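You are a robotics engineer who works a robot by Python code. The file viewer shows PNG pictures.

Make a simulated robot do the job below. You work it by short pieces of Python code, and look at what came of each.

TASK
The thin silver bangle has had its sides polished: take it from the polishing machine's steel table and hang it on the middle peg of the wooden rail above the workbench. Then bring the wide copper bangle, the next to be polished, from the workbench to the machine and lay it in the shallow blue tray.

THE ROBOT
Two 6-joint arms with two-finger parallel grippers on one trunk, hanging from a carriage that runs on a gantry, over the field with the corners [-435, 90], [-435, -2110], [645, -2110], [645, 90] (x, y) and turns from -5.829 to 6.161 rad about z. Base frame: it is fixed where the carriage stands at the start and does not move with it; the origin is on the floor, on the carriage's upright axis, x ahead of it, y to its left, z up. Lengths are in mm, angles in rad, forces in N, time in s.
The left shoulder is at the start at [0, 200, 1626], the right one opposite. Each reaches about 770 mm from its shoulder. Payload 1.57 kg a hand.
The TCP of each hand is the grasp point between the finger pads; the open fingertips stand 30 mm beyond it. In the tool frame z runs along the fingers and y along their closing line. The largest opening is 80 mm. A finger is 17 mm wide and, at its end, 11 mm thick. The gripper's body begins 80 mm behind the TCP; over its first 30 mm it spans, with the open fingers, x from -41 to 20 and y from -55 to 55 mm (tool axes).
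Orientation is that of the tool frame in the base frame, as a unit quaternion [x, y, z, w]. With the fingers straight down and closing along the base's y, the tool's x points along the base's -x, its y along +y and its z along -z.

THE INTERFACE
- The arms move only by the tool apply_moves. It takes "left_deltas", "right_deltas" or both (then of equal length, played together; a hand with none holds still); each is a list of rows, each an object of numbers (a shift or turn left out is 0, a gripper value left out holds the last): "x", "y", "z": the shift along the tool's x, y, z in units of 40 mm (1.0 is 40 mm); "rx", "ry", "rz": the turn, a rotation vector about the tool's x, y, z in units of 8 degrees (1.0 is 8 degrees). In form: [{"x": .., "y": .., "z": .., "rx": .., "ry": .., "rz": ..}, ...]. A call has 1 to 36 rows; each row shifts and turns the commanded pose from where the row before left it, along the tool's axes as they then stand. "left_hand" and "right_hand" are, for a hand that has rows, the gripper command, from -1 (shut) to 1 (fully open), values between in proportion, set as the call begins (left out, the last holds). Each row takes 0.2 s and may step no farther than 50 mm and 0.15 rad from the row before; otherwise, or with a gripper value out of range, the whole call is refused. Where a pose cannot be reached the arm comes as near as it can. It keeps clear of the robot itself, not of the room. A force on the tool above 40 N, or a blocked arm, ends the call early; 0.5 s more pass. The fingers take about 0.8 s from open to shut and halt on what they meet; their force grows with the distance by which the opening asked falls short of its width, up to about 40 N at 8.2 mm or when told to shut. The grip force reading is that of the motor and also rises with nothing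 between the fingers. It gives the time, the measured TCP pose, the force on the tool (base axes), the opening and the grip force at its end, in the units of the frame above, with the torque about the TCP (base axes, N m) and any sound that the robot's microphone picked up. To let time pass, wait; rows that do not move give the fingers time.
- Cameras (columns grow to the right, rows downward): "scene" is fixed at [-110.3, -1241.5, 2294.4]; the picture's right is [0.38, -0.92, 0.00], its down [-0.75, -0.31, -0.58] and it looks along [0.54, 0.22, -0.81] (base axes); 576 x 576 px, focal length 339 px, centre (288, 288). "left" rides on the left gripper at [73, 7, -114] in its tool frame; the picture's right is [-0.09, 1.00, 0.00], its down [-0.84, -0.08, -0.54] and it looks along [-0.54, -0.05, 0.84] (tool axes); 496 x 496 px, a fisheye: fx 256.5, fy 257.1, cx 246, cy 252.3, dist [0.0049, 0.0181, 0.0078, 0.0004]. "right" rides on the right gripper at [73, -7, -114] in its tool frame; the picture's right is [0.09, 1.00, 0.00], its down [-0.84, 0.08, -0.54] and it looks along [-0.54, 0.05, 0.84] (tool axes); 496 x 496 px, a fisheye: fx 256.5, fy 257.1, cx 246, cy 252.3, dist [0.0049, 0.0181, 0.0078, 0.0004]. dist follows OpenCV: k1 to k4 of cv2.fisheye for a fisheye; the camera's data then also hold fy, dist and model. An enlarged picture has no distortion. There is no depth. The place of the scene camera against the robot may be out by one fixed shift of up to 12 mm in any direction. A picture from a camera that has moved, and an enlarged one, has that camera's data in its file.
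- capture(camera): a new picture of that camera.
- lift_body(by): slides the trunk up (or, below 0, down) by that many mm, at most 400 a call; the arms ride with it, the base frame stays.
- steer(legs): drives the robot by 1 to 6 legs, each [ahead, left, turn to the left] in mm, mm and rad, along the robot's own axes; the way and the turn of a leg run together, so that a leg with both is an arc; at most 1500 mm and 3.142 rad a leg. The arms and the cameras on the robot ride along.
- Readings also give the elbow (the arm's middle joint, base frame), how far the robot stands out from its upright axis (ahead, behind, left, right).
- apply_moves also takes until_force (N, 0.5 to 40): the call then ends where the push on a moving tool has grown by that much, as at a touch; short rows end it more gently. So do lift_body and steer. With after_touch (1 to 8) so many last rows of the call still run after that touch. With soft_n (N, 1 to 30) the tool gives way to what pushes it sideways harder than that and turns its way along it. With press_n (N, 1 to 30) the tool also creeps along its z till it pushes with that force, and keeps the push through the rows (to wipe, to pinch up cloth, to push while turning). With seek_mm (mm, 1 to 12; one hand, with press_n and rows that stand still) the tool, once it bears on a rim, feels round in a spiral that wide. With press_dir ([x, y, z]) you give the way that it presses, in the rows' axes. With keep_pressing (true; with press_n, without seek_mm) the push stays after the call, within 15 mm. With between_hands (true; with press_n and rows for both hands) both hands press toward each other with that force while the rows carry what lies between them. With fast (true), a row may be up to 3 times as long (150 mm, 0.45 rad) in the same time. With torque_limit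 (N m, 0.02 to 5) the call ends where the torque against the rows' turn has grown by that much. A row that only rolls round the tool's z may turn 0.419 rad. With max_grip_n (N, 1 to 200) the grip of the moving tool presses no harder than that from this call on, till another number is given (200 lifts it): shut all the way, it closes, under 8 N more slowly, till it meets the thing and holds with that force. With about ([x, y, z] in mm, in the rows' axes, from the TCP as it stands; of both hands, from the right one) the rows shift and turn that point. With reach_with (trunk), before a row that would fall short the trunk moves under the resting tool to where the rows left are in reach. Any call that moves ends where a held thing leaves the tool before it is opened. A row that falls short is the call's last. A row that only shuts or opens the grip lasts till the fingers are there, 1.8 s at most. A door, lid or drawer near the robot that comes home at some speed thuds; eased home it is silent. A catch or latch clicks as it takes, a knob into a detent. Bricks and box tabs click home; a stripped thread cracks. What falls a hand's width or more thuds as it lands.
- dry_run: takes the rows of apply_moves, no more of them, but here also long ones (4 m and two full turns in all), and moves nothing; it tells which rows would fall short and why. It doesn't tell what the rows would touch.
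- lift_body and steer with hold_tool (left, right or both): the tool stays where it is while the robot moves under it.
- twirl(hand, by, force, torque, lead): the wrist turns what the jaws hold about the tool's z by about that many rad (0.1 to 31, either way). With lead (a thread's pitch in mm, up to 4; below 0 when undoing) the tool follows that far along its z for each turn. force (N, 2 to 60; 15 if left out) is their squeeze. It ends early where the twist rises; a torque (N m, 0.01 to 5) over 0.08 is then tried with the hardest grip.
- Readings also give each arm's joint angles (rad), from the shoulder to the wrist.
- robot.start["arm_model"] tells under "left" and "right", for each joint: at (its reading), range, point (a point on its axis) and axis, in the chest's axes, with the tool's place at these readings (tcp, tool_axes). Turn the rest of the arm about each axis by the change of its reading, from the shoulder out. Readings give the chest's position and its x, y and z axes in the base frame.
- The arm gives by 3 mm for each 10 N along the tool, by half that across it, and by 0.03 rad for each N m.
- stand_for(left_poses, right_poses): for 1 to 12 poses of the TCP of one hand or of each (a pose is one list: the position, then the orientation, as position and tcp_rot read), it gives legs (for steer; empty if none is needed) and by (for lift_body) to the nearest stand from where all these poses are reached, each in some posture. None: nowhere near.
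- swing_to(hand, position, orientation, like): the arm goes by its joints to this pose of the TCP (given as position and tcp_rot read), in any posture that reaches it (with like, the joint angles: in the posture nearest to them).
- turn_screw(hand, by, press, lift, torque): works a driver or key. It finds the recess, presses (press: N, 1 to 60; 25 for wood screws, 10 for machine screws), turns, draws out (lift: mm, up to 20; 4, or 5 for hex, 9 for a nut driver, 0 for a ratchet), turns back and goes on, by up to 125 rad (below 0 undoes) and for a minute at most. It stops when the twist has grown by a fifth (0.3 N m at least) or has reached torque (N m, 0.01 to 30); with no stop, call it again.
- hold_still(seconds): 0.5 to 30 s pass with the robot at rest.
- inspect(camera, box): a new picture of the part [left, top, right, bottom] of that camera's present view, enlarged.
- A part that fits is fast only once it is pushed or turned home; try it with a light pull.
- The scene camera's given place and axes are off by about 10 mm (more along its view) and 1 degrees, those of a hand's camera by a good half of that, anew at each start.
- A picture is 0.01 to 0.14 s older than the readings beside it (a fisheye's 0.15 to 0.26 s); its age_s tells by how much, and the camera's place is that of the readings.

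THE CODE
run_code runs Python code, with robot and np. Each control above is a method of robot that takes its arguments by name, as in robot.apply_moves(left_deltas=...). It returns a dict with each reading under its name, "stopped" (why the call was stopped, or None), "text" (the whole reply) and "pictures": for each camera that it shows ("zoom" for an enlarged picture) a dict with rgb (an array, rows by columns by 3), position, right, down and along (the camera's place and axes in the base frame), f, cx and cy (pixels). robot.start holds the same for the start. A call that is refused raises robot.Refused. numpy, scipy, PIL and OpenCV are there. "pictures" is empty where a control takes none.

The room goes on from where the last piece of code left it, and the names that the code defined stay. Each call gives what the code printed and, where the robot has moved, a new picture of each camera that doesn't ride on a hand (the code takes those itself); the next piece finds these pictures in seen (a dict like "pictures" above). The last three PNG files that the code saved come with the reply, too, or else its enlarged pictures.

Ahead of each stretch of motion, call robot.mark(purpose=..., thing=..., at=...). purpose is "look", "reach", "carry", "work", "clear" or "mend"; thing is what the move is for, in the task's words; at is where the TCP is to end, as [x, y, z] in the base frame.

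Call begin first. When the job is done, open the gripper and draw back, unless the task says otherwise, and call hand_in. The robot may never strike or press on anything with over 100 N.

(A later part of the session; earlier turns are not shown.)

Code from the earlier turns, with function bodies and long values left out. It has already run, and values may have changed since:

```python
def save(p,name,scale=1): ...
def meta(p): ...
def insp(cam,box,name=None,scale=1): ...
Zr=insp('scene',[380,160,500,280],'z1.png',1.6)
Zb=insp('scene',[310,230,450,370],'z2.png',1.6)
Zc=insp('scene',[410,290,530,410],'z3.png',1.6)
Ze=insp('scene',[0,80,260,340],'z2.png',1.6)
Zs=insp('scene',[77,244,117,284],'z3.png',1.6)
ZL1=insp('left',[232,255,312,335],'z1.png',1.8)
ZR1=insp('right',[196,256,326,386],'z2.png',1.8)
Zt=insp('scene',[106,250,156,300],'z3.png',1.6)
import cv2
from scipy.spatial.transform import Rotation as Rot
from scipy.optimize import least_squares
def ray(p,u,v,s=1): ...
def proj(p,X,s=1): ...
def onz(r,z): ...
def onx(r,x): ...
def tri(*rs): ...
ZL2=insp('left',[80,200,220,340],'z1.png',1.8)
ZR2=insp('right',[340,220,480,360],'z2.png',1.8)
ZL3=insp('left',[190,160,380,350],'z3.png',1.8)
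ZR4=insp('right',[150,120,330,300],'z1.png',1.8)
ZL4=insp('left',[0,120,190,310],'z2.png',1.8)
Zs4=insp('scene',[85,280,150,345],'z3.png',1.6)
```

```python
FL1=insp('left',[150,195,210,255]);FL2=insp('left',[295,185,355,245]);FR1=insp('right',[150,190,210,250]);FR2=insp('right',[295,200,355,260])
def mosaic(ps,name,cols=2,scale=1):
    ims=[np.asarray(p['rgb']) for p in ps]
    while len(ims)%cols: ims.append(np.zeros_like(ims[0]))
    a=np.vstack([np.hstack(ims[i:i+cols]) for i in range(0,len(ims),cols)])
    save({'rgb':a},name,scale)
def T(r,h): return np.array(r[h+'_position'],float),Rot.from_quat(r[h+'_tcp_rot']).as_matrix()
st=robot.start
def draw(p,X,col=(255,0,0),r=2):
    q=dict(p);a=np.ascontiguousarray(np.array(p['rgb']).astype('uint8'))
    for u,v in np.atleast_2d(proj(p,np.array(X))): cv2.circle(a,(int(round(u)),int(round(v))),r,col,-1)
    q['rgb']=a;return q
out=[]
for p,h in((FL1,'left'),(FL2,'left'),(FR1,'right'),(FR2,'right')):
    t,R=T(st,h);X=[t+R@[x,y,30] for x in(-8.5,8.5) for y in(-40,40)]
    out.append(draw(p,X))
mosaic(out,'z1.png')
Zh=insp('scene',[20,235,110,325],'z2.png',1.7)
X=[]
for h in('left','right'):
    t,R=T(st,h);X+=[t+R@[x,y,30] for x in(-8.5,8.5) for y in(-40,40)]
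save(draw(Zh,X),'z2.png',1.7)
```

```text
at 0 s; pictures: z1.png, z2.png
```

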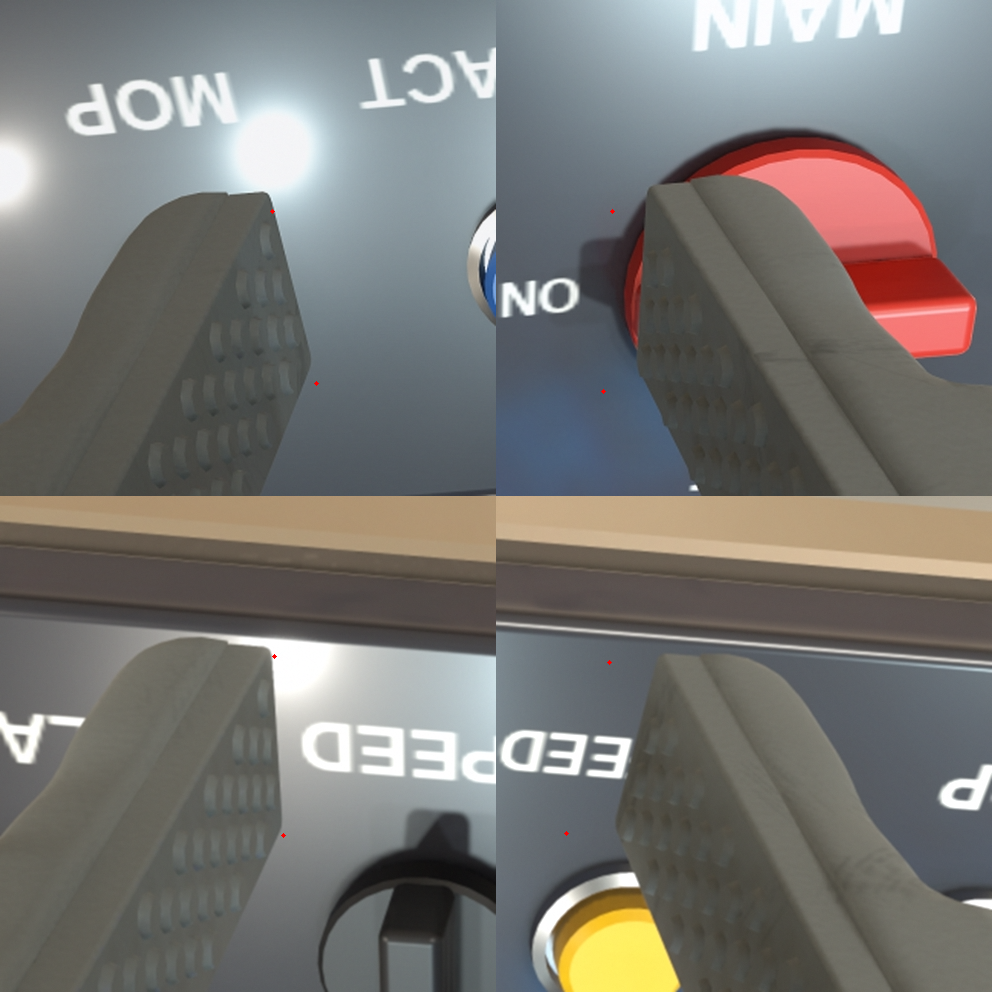

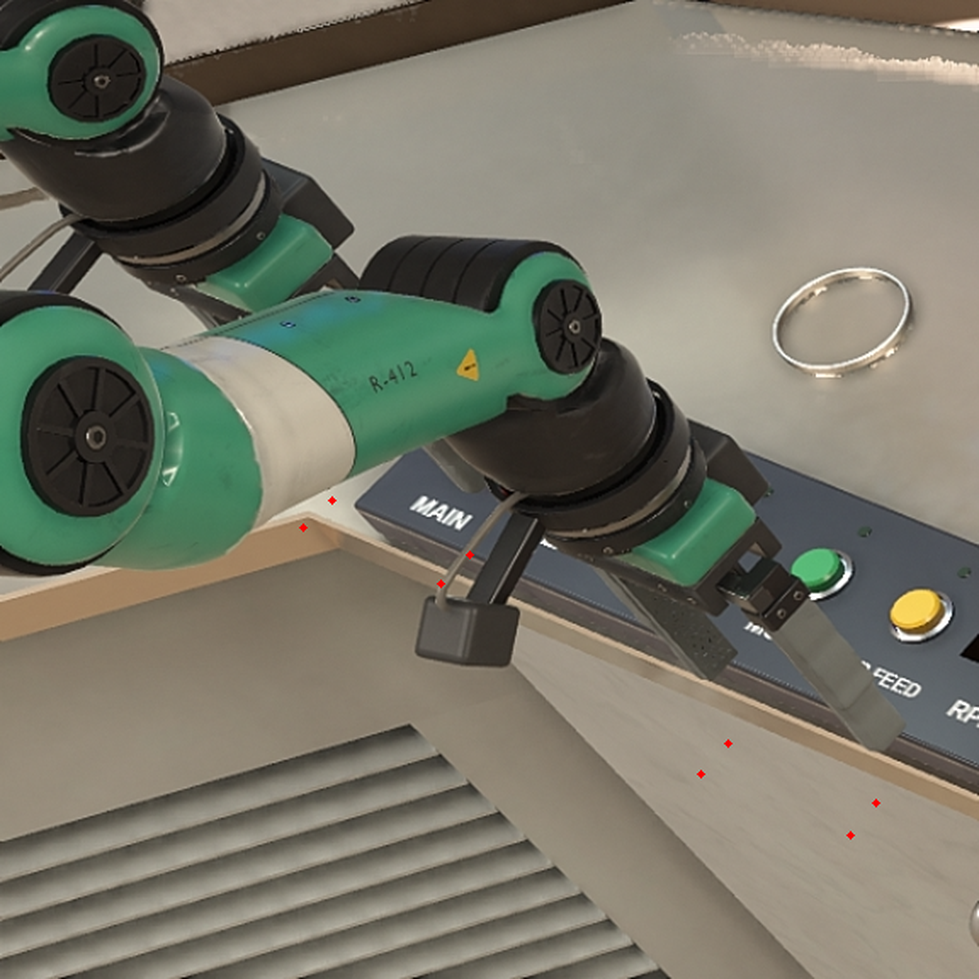

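```python
OBS=[] # cam, meta, u,v, id, sigma(px of zoom)
FIX={} # id -> (t,R,sx,sy,opening)
def ob(cam,p,u,v,s,i,sig=1.0): OBS.append((cam,meta(p),u/s,v/s,i,sig))
def tip(i,r,h,sx,sy): 
    t,R=T(r,h);FIX[i]=(t,R,sx,sy,r[h+'_opening'])
for h in('left','right'):
    for sx in(1,-1):
        for sy in(1,-1): tip(f'{h}{sx}{sy}',st,h,sx,sy)
ob('left',FL1,269,192,1,'left1-1',3);ob('left',FL1,312,362,1,'left-1-1',3);ob('left',FL2,648-496,186,1,'left11',3);ob('left',FL2,638-496,366,1,'left-11',3)
ob('right',FR1,271,647-496,1,'right1-1',3);ob('right',FR1,282,826-496,1,'right-1-1',3);ob('right',FR2,659-496,654-496,1,'right11',3);ob('right',FR2,615-496,826-496,1,'right-11',3)
ob('scene',Zh,711,683,1.7,'right11',2);ob('scene',Zh,738,653,1.7,'right-11',2)
for i,a,b in [('sring',(ZR1,605,493),(ZL2,622,696)),('lampY',(ZR1,706,104),(ZL2,431,341)),('d1',(ZR1,578,45),(ZL2,295,306)),('d2',(ZR1,294,24),(ZL2,62,325)),
 ('d3',(ZR4,664,641),(ZL2,252,213)),('d4',(ZR4,452,625),(ZL2,9,233)),('lampL',(ZR2,348,352),(ZL3,352,393)),('lampE',(ZR2,187,339),(ZL3,157,408)),('pc',(ZR2,826,172),(ZL3,799,70)),
 ('tfl',(ZR1,657,615),(ZL2,707,797)),('tnl',(ZR1,796,408),(ZL2,703,598)),('tnr',(ZR1,157,271),(ZL2,109,552))]:
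    sg=3 if i in('pc','tfl','tnl','tnr') else 1
    ob('right',*a,1.8,i,sg);ob('left',*b,1.8,i,sg)
ob('scene',Zt,385,343,1.6,'sring',1.5);ob('scene',Zt,49,693,1.6,'lampY',1.5);ob('scene',Zt,103,764,1.6,'d1',1.5);ob('scene',Zt,275,834,1.6,'d2',1.5);ob('scene',Zt,42,833,1.6,'d3',1.5);ob('scene',Zt,216,904,1.6,'d4',1.5)
ob('scene',Zt,400,209,1.6,'tfl',4);ob('scene',Zt,156,405,1.6,'tnl',4);ob('scene',Zt,529,667,1.6,'tnr',4)
ob('scene',Zt,379,472,1.6,'gring',1.5);ob('right',ZR1,525,384,1.8,'gring')
ob('scene',Zt,770,462,1.6,'tfr',4);ob('right',ZR1,85,505,1.8,'tfr',3)
ob('scene',Zs,467,467,1.6,'bangle',2);ob('left',ZL1,441,433,1.8,'bangle',2)
ob('scene',Zs4,783,291,1.6,'lampLap',1.5);ob('left',ZL4,341,651,1.8,'lampLap')
CAMS=['scene','left','right']
def corr(p,c):
    q=dict(p);M=np.array([p['right'],p['down'],p['along']]).T
    q['position']=np.array(p['position'])+M@c[:3];M2=M@Rot.from_rotvec(c[3:]).as_matrix()
    q['right'],q['down'],q['along']=M2.T;return q
SAME=[(['lampY','d1','d2','d3','d4','lampL','lampE','lampLap'],2,0.5),(['tfl','tnl','tnr','tfr'],2,0.5)]
EXTRA=[]
def BA(verbose=True):
    global CAL,PTS,GEO
    ids=sorted({o[4] for o in OBS if o[4] not in FIX})
    x0=[0]*20
    for i in ids:
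        rs=[ray(o[1],o[2],o[3]) for o in OBS if o[4]==i]
        x0+=list(tri(*rs)[0] if len(rs)>1 else onz(rs[0],850))
    def res(x):
        C={c:x[6*k:6*k+6]*np.array([1,1,1,1e-3,1e-3,1e-3]) for k,c in enumerate(CAMS)}
        P={i:x[20+3*k:23+3*k] for k,i in enumerate(ids)}
        r=list(x[:6]/[10,10,14,15,15,15])+list(x[6:12]/[3.5,3.5,4,8,8,8])+list(x[12:18]/[3.5,3.5,4,8,8,8])+[x[18]/1.5,x[19]/1]
        for cam,m,u,v,i,sg in OBS:
            if i in FIX:
                t,R,sx,sy,op=FIX[i];X=t+R@[8.5*sx,sy*(op/2+x[18]),30+x[19]]
            else: X=P[i]
            r+=list((proj(corr(m,C[cam]),X)-[u,v])/sg)
        for l,ax,sg in SAME:
            a=np.array([P[i][ax] for i in l]);r+=list((a-a.mean())/sg)
        for f in EXTRA: r+=list(f(C,P))
        return np.array(r)
    s=least_squares(res,np.array(x0,float),loss='soft_l1',f_scale=2)
    x=s.x;CAL={c:x[6*k:6*k+6]*np.array([1,1,1,1e-3,1e-3,1e-3]) for k,c in enumerate(CAMS)}
    PTS={i:x[20+3*k:23+3*k] for k,i in enumerate(ids)};GEO=x[18:20]
    sd=np.sqrt(np.diag(np.linalg.pinv(s.jac.T@s.jac)))
    if verbose:
        print('cost',s.cost,len(s.fun)-len(x),'geo',GEO)
        for k,c in enumerate(CAMS): print(c,x[6*k:6*k+6].round(1),sd[6*k:6*k+6].round(1))
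        for k,i in enumerate(ids): print(i,PTS[i].round(1),sd[20+3*k:23+3*k].round(1))
    return s
s=BA()
```

```text
cost 8.353462755431163 66 geo [ 1.727 -0.102]
scene [  4.6   4.4  10.2 -12.   -8.7 -16.2] [ 7.9  7.3 11.2  4.4  4.8  4.3]
left [-2.2  2.  -0.1  0.3  4.7  1.4] [0.6 0.9 1.6 4.9 3.7 1.9]
right [ -0.3  -0.7   1.9  -7.7 -10.9   2.6] [0.6 0.9 1.6 4.8 3.5 2.2]
bangle [563.2 192.8 817. ] [2.3 1.1 2.9]
d1 [441.2 -19.6 837.7] [1.2 0.5 1.9]
d2 [441.3 -79.4 837.7] [1.2 0.6 1.9]
d3 [415.6 -19.8 837.7] [1.1 0.5 1.9]
d4 [415.7 -79.6 837.7] [1.2 0.6 1.9]
gring [562.  -10.7 821.6] [2.  0.9 2.5]
lampE [454.2 130.9 837.6] [1.3 0.7 1.9]
lampL [454.4 191.3 837.7] [1.4 0.9 2. ]
lampLap [ 454.5 -189.6  837.6] [1.5 1.2 2. ]
lampY [454.3  10.5 837.8] [1.2 0.5 1.9]
pc [369.9 311.8 833.4] [1.8 2.9 3.8]
sring [600.8  17.3 823.5] [2.  0.8 2.5]
tfl [639.1  37.8 834. ] [2.6 1.3 2.4]
tfr [ 604.9 -123.6  834.1] [2.6 1.6 2.4]
tnl [551.   55.9 834. ] [2.1 1.2 2.4]
tnr [ 517.5 -106.2  834.2] [1.9 1.2 2.4]
at 0 s; pictures: none, as the robot has not moved
```

```python
def C(p,cam): return corr(p,CAL[cam])
p=C(ZL1,'left')
g=np.asarray(ZL1['rgb']).astype(float)
m=(g[...,2]>215)&(g[...,2]>=g[...,0]+2)
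vs,us=np.nonzero(m)
P=np.array([onz(ray(p,u+0.5,v+0.5),817) for u,v in zip(us,vs)])
def fitc(P):
    s=least_squares(lambda x:np.hypot(P[:,0]-x[0],P[:,1]-x[1])-x[2],[*P[:,:2].mean(0),30],loss='soft_l1')
    return s.x,np.percentile(s.fun+s.x[2],[2,10,50,90,98])
print(fitc(P))
# wall height: near outer wall top (450,265) bottom (450,243); far inner wall top (432,590), bottom (432,569)
for a,b in(((450,265),(450,243)),((432,590),(432,569))):
    A=onz(ray(p,*a,1.8),817);print(A,onx(ray(p,*b,1.8),A[0]))
for uv in((215,445),(225,445),(657,425),(667,425)): print(onz(ray(p,*uv,1.8),817))
# tray bottom
p=C(ZR1,'right');A=onz(ray(p,470,330,1.8),834);print(A,onx(ray(p,472,275,1.8),A[0]))
S0=robot.capture(camera='scene')['pictures']['scene'];save(S0,'z1.png',2)
ps=C(S0,'scene')
for n,uv in dict(machine_corner=(206,383),wall_floor1=(268,289),wall_floor2=(320,307),leg=(320,383)).items(): print(n,onz(ray(ps,*uv),0))
Zf=insp('scene',[190,260,350,420],'z2.png',1.7)
```

```text
(array([564.568, 192.82 ,  32.208]), array([31.734, 31.855, 32.198, 32.576, 32.707]))
[531.76  195.122 817.   ] [531.76  195.596 812.111]
[595.176 190.412 817.   ] [595.176 190.814 812.61 ]
[562.393 159.635 817.   ]
[562.532 161.1   817.   ]
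[564.594 224.407 817.   ]
[564.733 225.867 817.   ]
[530.833 -30.19  834.   ] [530.833 -28.474 814.963]
machine_corner [ 406.972 -414.76     0.   ]
wall_floor1 [1288.027 -468.708    0.   ]
wall_floor2 [1295.068 -920.347    0.   ]
leg [  718.557 -1133.494     0.   ]
at 0 s; pictures: z1.png, z2.png
```

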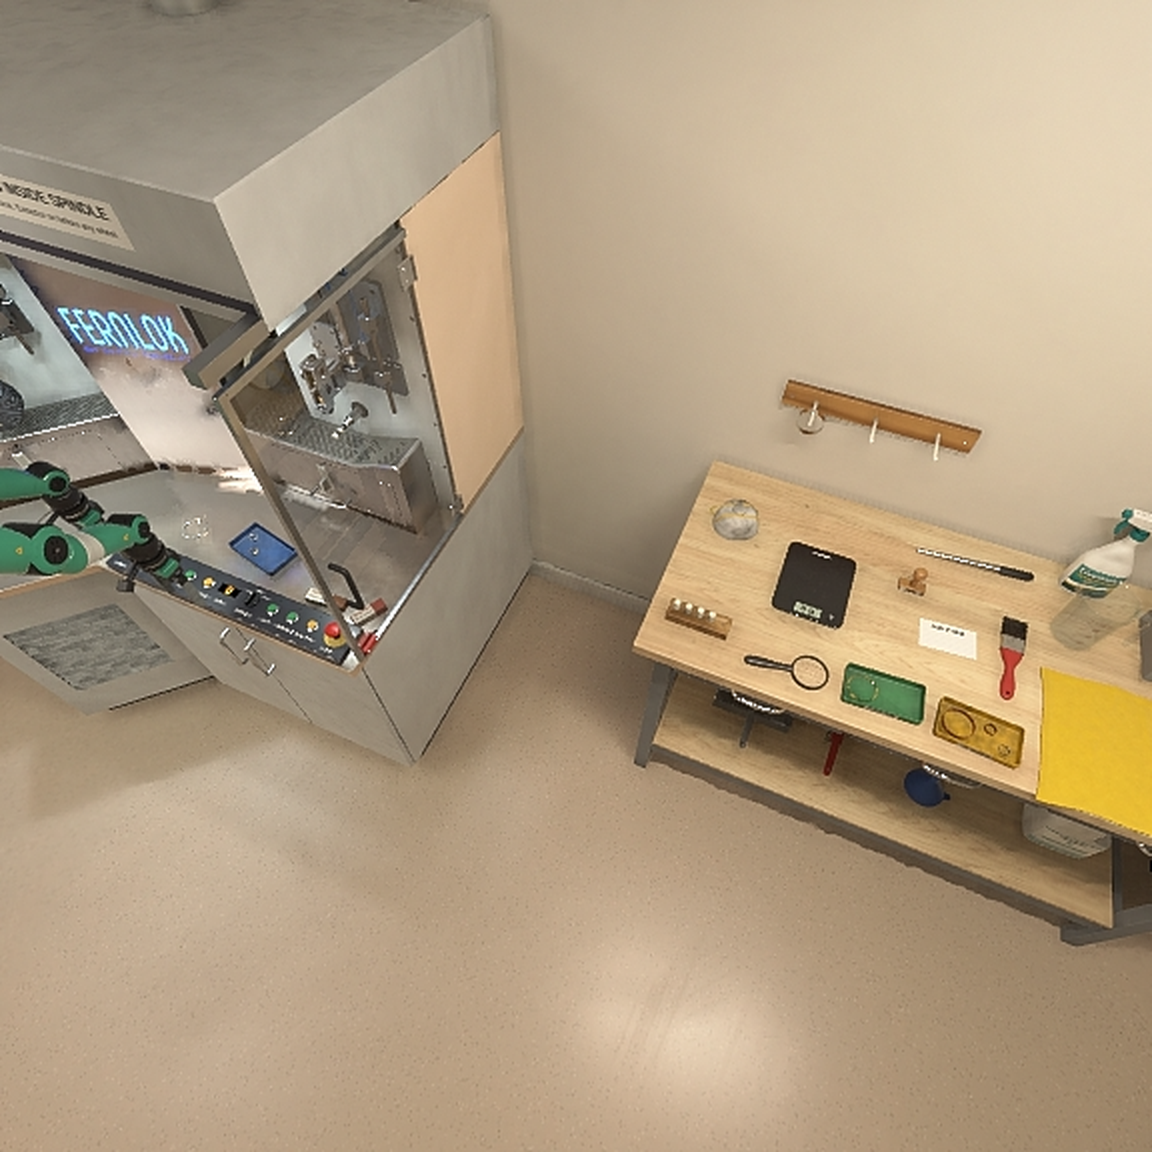

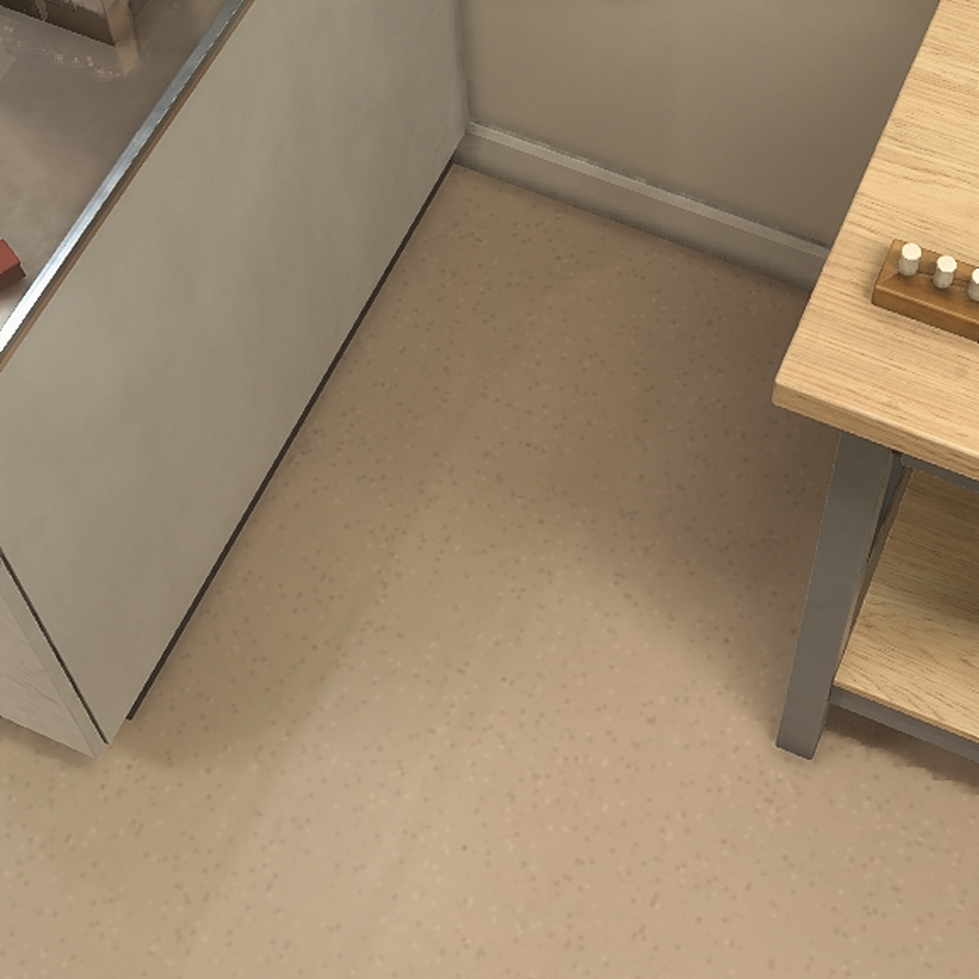

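```python
pf=C(Zf,'scene')
for uv in((455,163),(808,291)): print('skirting',onz(ray(pf,*uv,1.7),0))
print('plinth',onz(ray(pf,130,719,1.7),0),'leg',onz(ray(pf,777,746,1.7),0),onz(ray(pf,812,759,1.7),0))
def ony(r,y): o,d=r; return o+d*(y-o[1])/d[1]
for WX in(1300,1315):
    print('WX',WX)
    pr=C(Zr,'scene')
    print('rail back top',onx(ray(pr,111,228,1.6),WX),onx(ray(pr,849,422,1.6),WX))
    print('rail front',[onx(ray(pr,*uv,1.6),WX-18).round() for uv in((106,244),(850,441),(83,318),(801,512))])
    for b,t in(((218,316),(190,400)),((447,377),(427,464)),((685,441),(673,532))):
        B=onx(ray(pr,*b,1.6),WX-18);print('peg',B,ony(ray(pr,*t,1.6),B[1]),onz(ray(pr,*t,1.6),B[2]))
    print('bench back',onx(ray(C(Zb,'scene'),309,1,1.6),WX-20))
for z in(750,780,810):
    print(z,'bench corners',onz(ray(C(Zb,'scene'),309,1,1.6),z),onz(ray(C(Zb,'scene'),43,607,1.6),z),onz(ray(C(Zc,'scene'),830,822,1.6),z),'cu',onz(ray(C(Zc,'scene'),534,549,1.6),z+15))
pe=C(Ze,'scene')
for n,uv in dict(door_bot=(636,890),door_top=(385,418),bar_end_top=(325,368),bar_end=(360,405),bar_back=(468,280),hood_low=(478,305),hood_top=(382,68),hinge_top=(712,110),table_corner=(628,912)).items():
    print(n,[ony(ray(pe,*uv,1.6),y).round() for y in(-420,-455)])
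```

```text
skirting [1297.523 -430.95     0.   ]
skirting [1296.672 -936.762    0.   ]
plinth [ 455.235 -427.661    0.   ] leg [  717.61  -1111.517     0.   ] [  719.254 -1152.779     0.   ]
WX 1300
rail back top [ 1300.    -1192.51   1228.603] [ 1300.    -1627.669  1229.119]
rail front [array([ 1282., -1193.,  1230.]), array([ 1282., -1629.,  1230.]), array([ 1282., -1194.,  1172.]), array([ 1282., -1628.,  1173.])]
peg [ 1282.    -1271.287  1200.001] [ 1183.93  -1271.287  1213.307] [ 1199.972 -1271.616  1200.001]
peg [ 1282.    -1410.529  1200.444] [ 1189.744 -1410.529  1209.657] [ 1200.864 -1411.95   1200.444]
peg [ 1282.    -1549.716  1200.47 ] [ 1191.098 -1549.716  1208.625] [ 1200.941 -1552.028  1200.47 ]
bench back [ 1280.    -1065.969   925.369]
WX 1315
rail back top [ 1315.    -1191.951  1217.351] [ 1315.    -1631.752  1217.873]
rail front [array([ 1297., -1193.,  1219.]), array([ 1297., -1633.,  1219.]), array([ 1297., -1193.,  1160.]), array([ 1297., -1632.,  1161.])]
peg [ 1297.    -1271.573  1188.294] [ 1197.871 -1271.573  1201.743] [ 1214.086 -1271.905  1188.294]
peg [ 1297.    -1412.319  1188.742] [ 1203.747 -1412.319  1198.055] [ 1214.987 -1413.756  1188.742]
peg [ 1297.    -1553.009  1188.769] [ 1205.116 -1553.009  1197.012] [ 1215.066 -1555.347  1188.769]
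bench back [ 1295.    -1064.034   910.674]
750 bench corners [ 1459.006 -1042.87    750.   ] [  741.075 -1042.496   750.   ] [  742.652 -2012.936   750.   ] cu [  841.983 -1830.435   765.   ]
780 bench corners [ 1428.384 -1046.821   780.   ] [  724.498 -1046.455   780.   ] [  726.043 -1997.911   780.   ] cu [  823.248 -1818.867   795.   ]
810 bench corners [ 1397.761 -1050.773   810.   ] [  707.92  -1050.414   810.   ] [  709.435 -1982.885   810.   ] cu [  804.513 -1807.299   825.   ]
door_bot [array([ 419., -420.,  744.]), array([ 396., -455.,  809.])]
door_top [array([ 428., -420., 1593.]), array([ 405., -455., 1622.])]
bar_end_top [array([ 402., -420., 1664.]), array([ 380., -455., 1690.])]
bar_end [array([ 413., -420., 1618.]), array([ 391., -455., 1647.])]
bar_back [array([ 567., -420., 1640.]), array([ 538., -455., 1668.])]
hood_low [array([ 566., -420., 1615.]), array([ 538., -455., 1644.])]
hood_top [array([ 570., -420., 1822.]), array([ 541., -455., 1842.])]
hinge_top [array([ 960., -420., 1604.]), array([ 915., -455., 1633.])]
table_corner [array([ 390., -420.,  726.]), array([ 369., -455.,  792.])]
at 0 s; pictures: none, as the robot has not moved
```

```python
print('ledge',onz(ray(pe,740,662,1.6),812),onz(ray(pe,280,548,1.6),812))
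print('ledge top',onx(ray(pe,706,548,1.6),onz(ray(pe,740,662,1.6),812)[0]))
from scipy.spatial.transform import Slerp
RD=np.diag([-1.,1,-1])
def ori(pitch=0,yaw=0,roll=0):
    return Rot.from_euler('z',yaw,degrees=True).as_matrix()@Rot.from_euler('y',-pitch,degrees=True).as_matrix()@RD@Rot.from_euler('z',roll,degrees=True).as_matrix()
def to_rows(poses):
    rows=[]
    for (p0,R0),(p1,R1) in zip(poses[:-1],poses[1:]):
        d=R0.T@(p1-p0)/40;w=np.degrees(Rot.from_matrix(R0.T@R1).as_rotvec())/8
        rows.append(dict(zip(('x','y','z','rx','ry','rz'),map(float,[*d,*w]))))
    return rows
def path(a,b,n,ctrl=None,ease=True):
    s=np.linspace(0,1,n+1)
    if ease: s=0.5*s+0.5*(0.5-0.5*np.cos(np.pi*s))
    sl=Slerp([0,1],Rot.from_matrix([a[1],b[1]]));p0=np.array(a[0],float);p1=np.array(b[0],float)
    c=(p0+p1)/2 if ctrl is None else np.array(ctrl,float)
    return [((1-t)**2*p0+2*t*(1-t)*c+t*t*p1,sl(min(t,1)).as_matrix()) for t in s]
def show(r):
    print('stopped',r['stopped'])
    for k in r:
        if k not in('text','pictures','stopped','arm_model'): print(k,r[k])
aL=T(st,'left');aR=T(st,'right')
rl=to_rows(path(aL,([270,193,945],ori()),10,ctrl=[315,180,962]))
rr=to_rows(path(aR,([270,-200,1200],ori(50)),10,ctrl=[310,-140,1080]))
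print(robot.dry_run(left_deltas=rl,right_deltas=rr)['text'])
for tgt in([270,193,990],[270,193,900],[330,193,940],[330,193,1010]):
    print(tgt,robot.dry_run(left_deltas=to_rows(path(aL,(tgt,ori()),5)))['text'])
print(robot.stand_for(left_poses=[[564,193,843,0,1,0,0],[564,193,880,0,1,0,0]]))
```

```text
ledge [ 797.21  -379.831  812.   ] [700.849 453.777 812.   ]
ledge top [ 797.21  -380.759 1065.897]
right hand would fall short: row 1, 2, 3, 4, 5, 6, 7, 8, 9, 10 (row 1: joint 5 at its end (1 is at the shoulder); short by 14.0 mm and 0.052 rad; another posture of the arm reaches the last pose; with reach_with the robot looks for a place from which the rows are in reach)
[270, 193, 990] left hand would fall short: row 1, 2, 3, 4, 5 (row 1: joint 5 at its end (1 is at the shoulder); short by 12.0 mm and 0.0 rad; no clear posture reaches the last pose from here; it does with the tool turned by [0.262, 0.0, 0.0] rad about the base axes; with reach_with the robot looks for a place from which the rows are in reach)
[270, 193, 900] left hand would fall short: row 2, 3, 4, 5 (row 2: the arm is stretched; short by 21.0 mm and 0.0 rad; the last pose is in reach with the trunk moved by -50.0 mm; with reach_with the robot looks for a place from which the rows are in reach)
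[330, 193, 940] left hand would fall short: row 2, 3, 4, 5 (row 2: the arm is stretched; short by 16.0 mm and 0.0 rad; no clear posture reaches the last pose from here; with reach_with the robot looks for a place from which the rows are in reach)
[330, 193, 1010] left hand would fall short: row 1, 2, 3, 4, 5 (row 1: joint 5 at its end (1 is at the shoulder); short by 5.0 mm and 0.0 rad; no clear posture reaches the last pose from here; it does with the tool turned by [0.367, -0.367, 0.0] rad about the base axes; with reach_with the robot looks for a place from which the rows are in reach)
{'stopped': None, 'text': 'legs: None\nby: None', 'legs': None, 'by': None, 'pictures': {}}
at 0 s; pictures: scene
```

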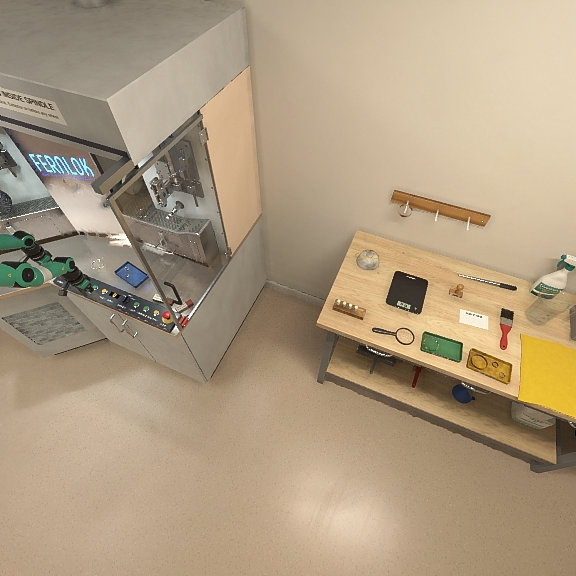

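```python
AM=st['arm_model']
def fk0(h,q,allp=False):
    m=AM[h];R=np.eye(3);t=np.zeros(3);pts=[]
    for i in range(7):
        a=np.array(m['axis'][i]);p=np.array(m['point'][i]);pts.append(R@p+t)
        if not a.any(): continue
        Ri=Rot.from_rotvec(a/np.linalg.norm(a)*(q[i]-m['at'][i])).as_matrix()
        t=t+R@(p-Ri@p);R=R@Ri
    o=(R@np.array(m['tcp'])+t,R@Rot.from_matrix(np.array(m['tool_axes']).T).as_matrix())
    return (o,pts) if allp else o
def chest(r):
    return np.array(r['chest position'],float),Rot.from_euler('z',r['robot x, y, heading'][2]).as_matrix()
def fk(h,q,ch): p,R=fk0(h,q);return ch[0]+ch[1]@p,ch[1]@R
IDX=[0,1,3,4,5,6]
def ik(h,pose,ch,q0=None):
    rg=np.array(AM[h]['range'])[IDX].copy();rg[2,0]=0.26
    q0=np.array([0,0.1,0,0.8,0,-0.8,0] if q0 is None else q0,float)
    def f(x):
        q=np.zeros(7);q[IDX]=x;p,R=fk(h,q,ch)
        return np.r_[p-pose[0],300*Rot.from_matrix(R.T@pose[1]).as_rotvec()]
    s=least_squares(f,np.clip(q0[IDX],rg[:,0]+1e-4,rg[:,1]-1e-4),bounds=(rg[:,0],rg[:,1]))
    q=np.zeros(7);q[IDX]=s.x;return q,round(float(np.linalg.norm(s.fun)),2)
def jpath(r,h,pose,n):
    ch=chest(r);a=T(r,h);q0=np.array(r[h+'_joint angles']);q1,e=ik(h,pose,ch)
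    assert e<1.0,(q1,e)
    s=np.linspace(0,1,n+1);s=0.5*s+0.5*(0.5-0.5*np.cos(np.pi*s))
    f0=fk(h,q0,ch);dp=a[0]-f0[0];dw=Rot.from_matrix(a[1]@f0[1].T).as_rotvec()
    out=[]
    for t in s:
        p,R=fk(h,q0+(q1-q0)*t,ch);out.append((p+dp*(1-t),Rot.from_rotvec(dw*(1-t)).as_matrix()@R))
    return out
ch=chest(st)
for r_ in(200,230,260,290):
    print(r_,[(z,)+tuple(ik('left',(np.array([r_,193,z]),ori()),ch)[0][[1,3,5]].round(2).tolist()) for z in range(890,980,8) if ik('left',(np.array([r_,193,z]),ori()),ch)[1]<0.1])
for P,pt in(([270,-200,1200],50),([280,-200,1200],55),([290,-200,1220],55)):
    q,e=ik('right',(np.array(P),ori(pt)),ch);print(P,pt,q,e,fk0('right',q,True)[1][3])
rl=to_rows(jpath(st,'left',(np.array([230,193,930.]),ori()),10))
rr=to_rows(jpath(st,'right',(np.array([280,-200,1200.]),ori(50)),10))
print(robot.dry_run(left_deltas=rl,right_deltas=rr)['text'])
print(max(np.linalg.norm([w['rx'],w['ry'],w['rz']]) for w in rr)*np.radians(8))
```

```text
200 [(906, 0.13, 0.58, -0.71), (914, 0.07, 0.72, -0.8), (922, 0.03, 0.83, -0.86), (930, 0.0, 0.92, -0.92)]
230 [(914, 0.24, 0.45, -0.69), (922, 0.17, 0.64, -0.81), (930, 0.12, 0.76, -0.88), (938, 0.09, 0.86, -0.94)]
260 [(930, 0.3, 0.47, -0.77), (938, 0.23, 0.64, -0.87), (946, 0.19, 0.76, -0.95)]
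290 [(946, 0.39, 0.41, -0.8), (954, 0.31, 0.61, -0.92)]
[270, -200, 1200] 50 [ 0.015 -0.587  0.     2.25   0.014 -0.79  -0.018] 0.0 [-140.098 -197.507 -270.623]
[280, -200, 1200] 55 [ 0.015 -0.59   0.     2.185  0.018 -0.635 -0.022] 0.0 [-140.731 -197.461 -270.294]
[290, -200, 1220] 55 [ 0.014 -0.559  0.     2.256  0.014 -0.738 -0.017] 0.0 [-132.314 -197.753 -274.515]
every row is in reach
0.1133450949911184
at 0 s; pictures: scene
```

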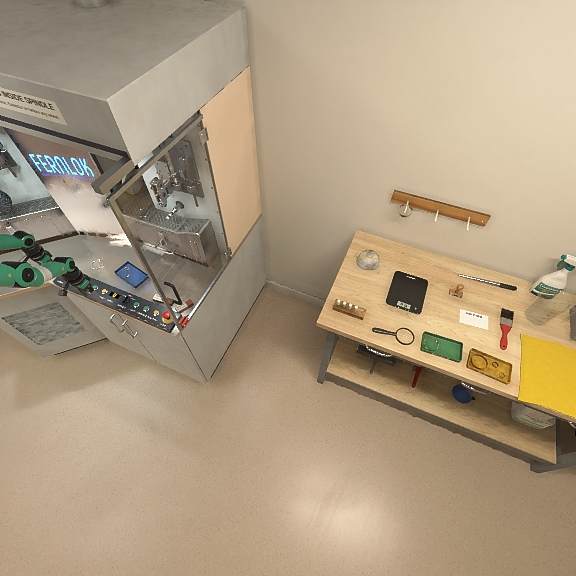

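```python
_=insp('scene',[0,70,150,220],'z1.png',1.7)
_=insp('left',[330,20,496,250],'z2.png',1.7)
```

```text
at 0 s; pictures: z1.png, z2.png
```

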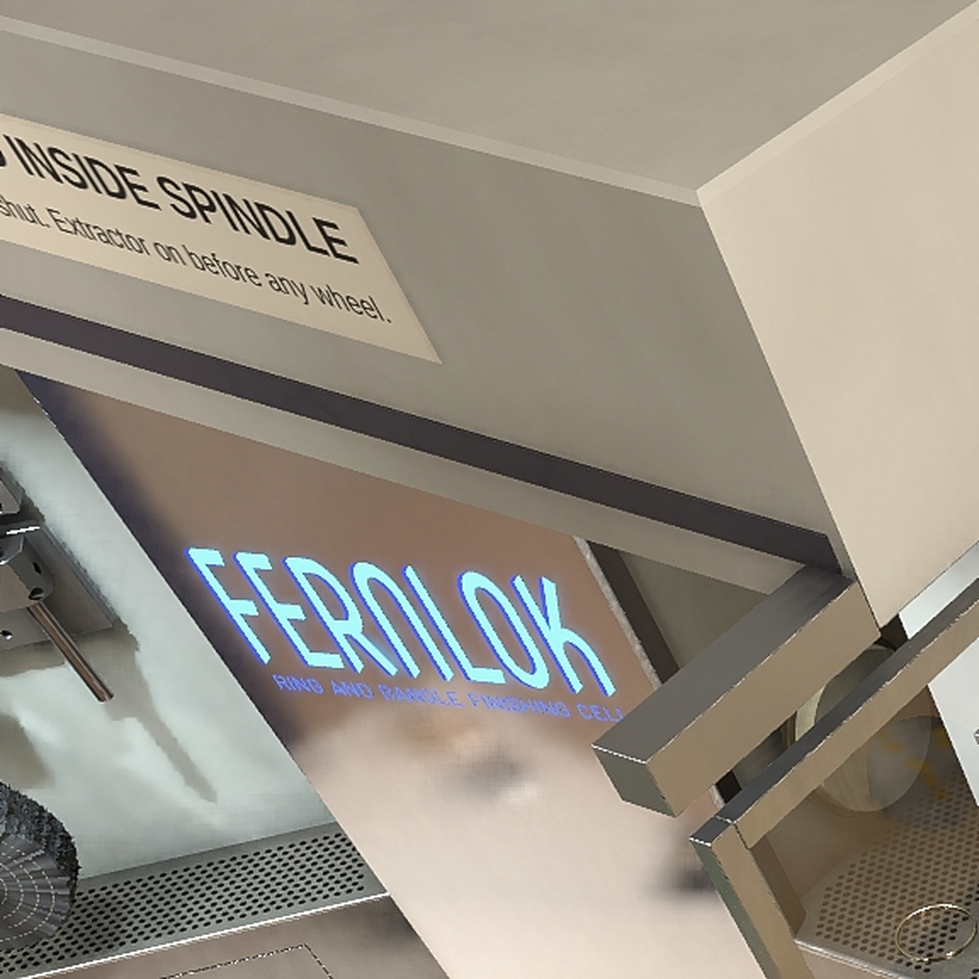

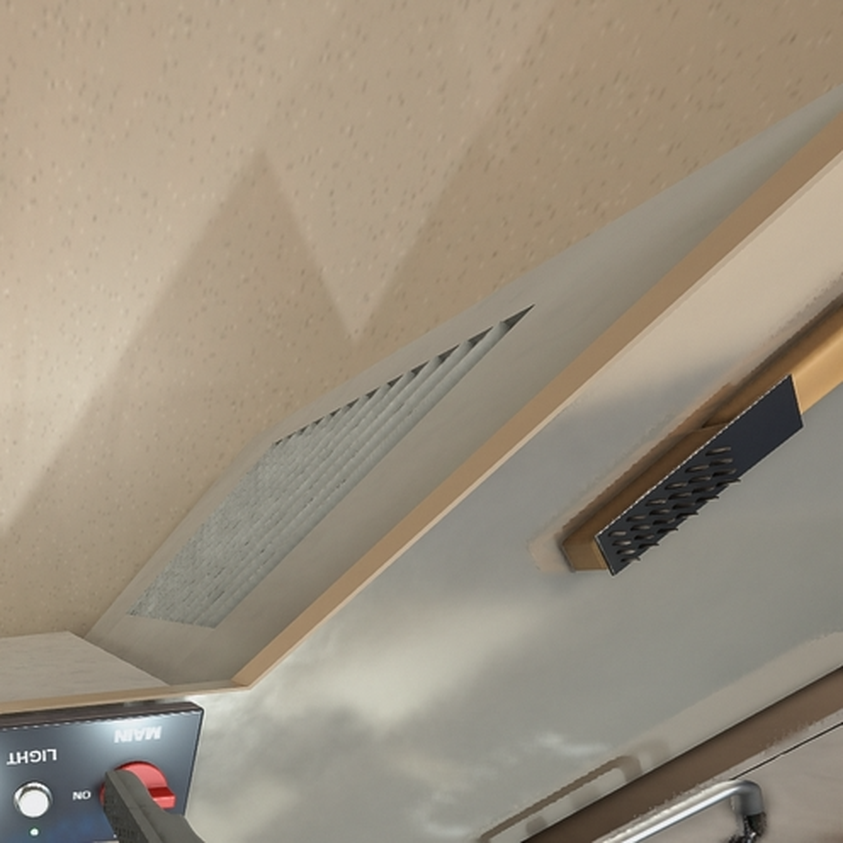

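```python
robot.mark(purpose='reach',thing='thin silver bangle',at=[564,193,843])
PL=(np.array([240,193,934.]),ori());PR=(np.array([280,-200,1200.]),ori(50))
rl=to_rows(jpath(st,'left',PL,9));rr=to_rows(jpath(st,'right',PR,9))
d=robot.dry_run(left_deltas=rl,right_deltas=rr)['text'];print(d)
if 'every row' in d:
    r=robot.apply_moves(left_deltas=rl,right_deltas=rr,left_hand=1);show(r);r1=r
    L1=robot.capture(camera='left')['pictures']['left'];R1=robot.capture(camera='right')['pictures']['right']
    save(L1,'z1.png',1.8);save(R1,'z2.png',1.8)
```

```text
every row is in reach
stopped None
time_s 2.5
left_position [241.1, 190.5, 934.4]
left_tcp_rot [0.0, 1.0, 0.0, 0.0]
left_wrist_force [0.3, 0.2, 0.0]
left_moment [0.01, 0.04, -0.03]
left_opening 80.0
left_finger_force 0.1
left_joint angles [-0.03, 0.152, 0.0, 0.74, 0.0, -0.894, 0.03]
left_elbow [81.9, 196.6, 1332.6]
right_position [279.7, -199.6, 1200.6]
right_tcp_rot [0.002, 0.907, -0.002, 0.422]
right_wrist_force [0.1, 0.2, 0.3]
right_moment [-0.02, 0.0, 0.01]
right_opening 79.8
right_finger_force 0.1
right_joint angles [-0.009, -0.548, 0.0, 2.239, -0.014, -0.82, 0.017]
right_elbow [-128.0, -198.8, 1351.1]
left joints allow a turn about the tool's z of [2.967, -2.967]
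right joints allow a turn about the tool's z of [2.967, -2.967]
trunk travel left (down, up) [-626.0, 10.0]
robot x, y, heading [0.8, 0.7, 0.002]
stands out [309.0, 184.0, 265.0, 263.0]
chest position [0.2, 0.8, 1626.9]
chest axes [[1.0, 0.0, 0.0], [0.0, 1.0, 0.0], [0.0, 0.0, 1.0]]
at 2 s; pictures: scene, z1.png, z2.png
```

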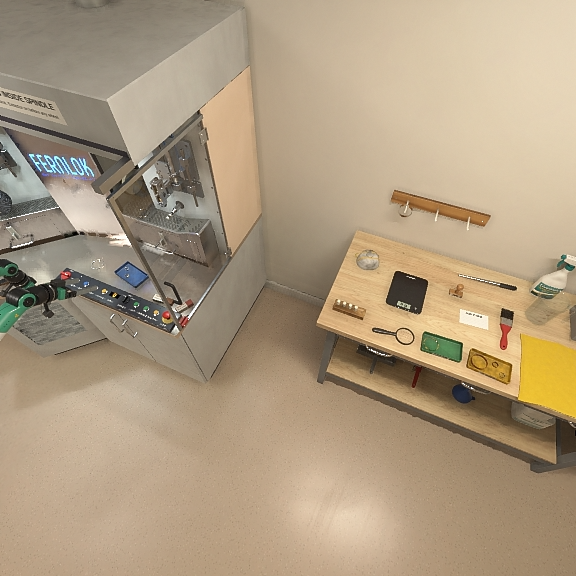

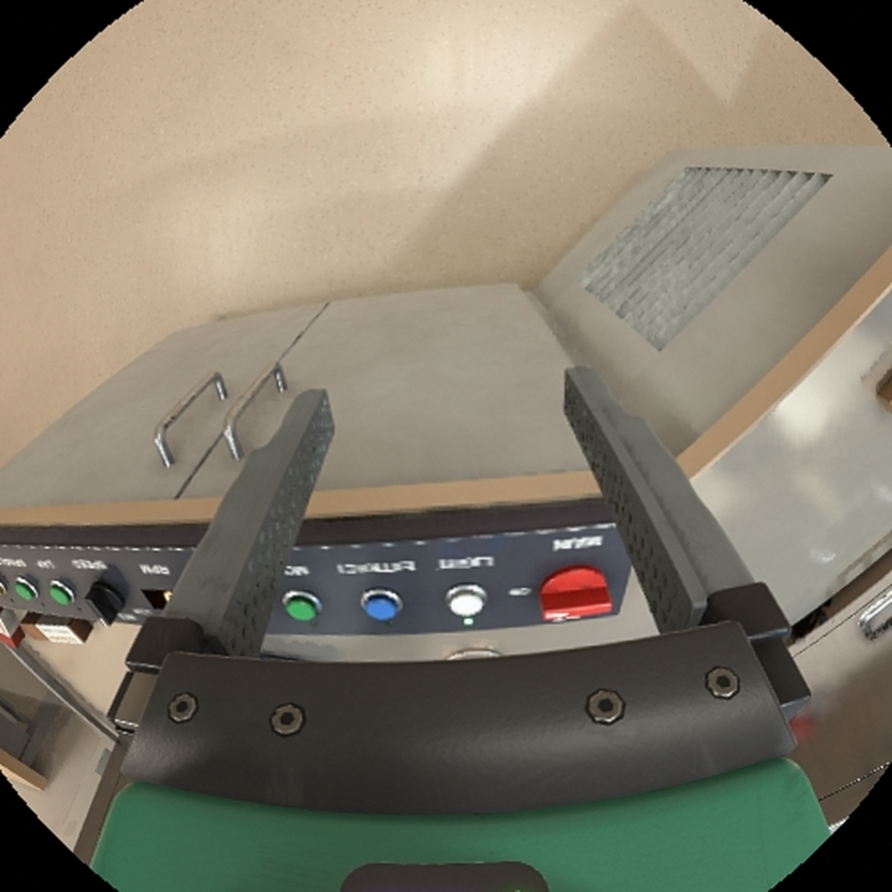

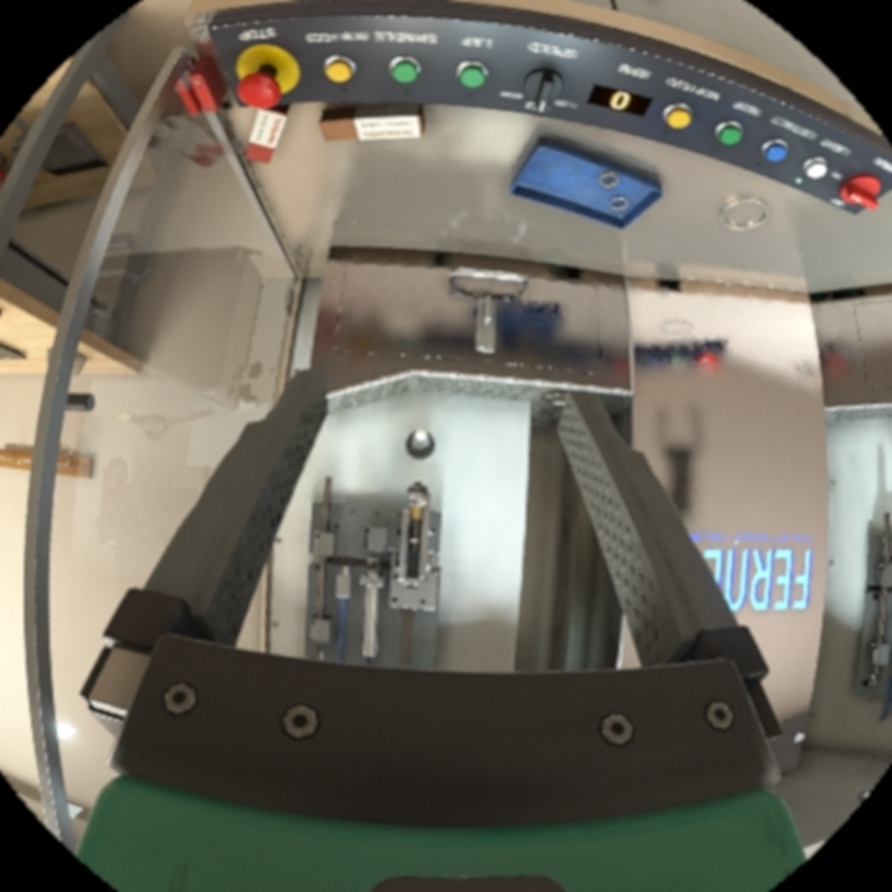

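```python
print('spindle',tri(ray(C(R1,'right'),421,438,1.8),ray(pe,595,488,1.6)))
print('tool head',tri(ray(C(R1,'right'),418,487,1.8),ray(pe,582,445,1.6)))
def look(cam,X,half,name=None,scale=1):
    p=robot.capture(camera=cam)['pictures'][cam];u,v=proj(C(p,cam),np.array(X,float));n=p['rgb'].shape[0]
    u=int(np.clip(round(u),half,n-half));v=int(np.clip(round(v),half,n-half))
    return insp(cam,[u-half,v-half,u+half,v+half],name,scale)
A1=look('right',[480,-20,835],45);A2=look('right',[500,180,830],40);A3=look('left',[440,160,838],45);A4=look('left',[440,-120,838],45)
mosaic([A1,A2,A3,A4],'z1.png')
A5=look('scene',[300,-200,1185],42,'z2.png',1.7)
```

```text
spindle (array([ 795.9, -215.2, 1116.8]), [0.0, 0.0])
tool head (array([ 803.5, -213.7, 1186.5]), [0.8, 0.8])
at 2 s; pictures: z1.png, z2.png
```

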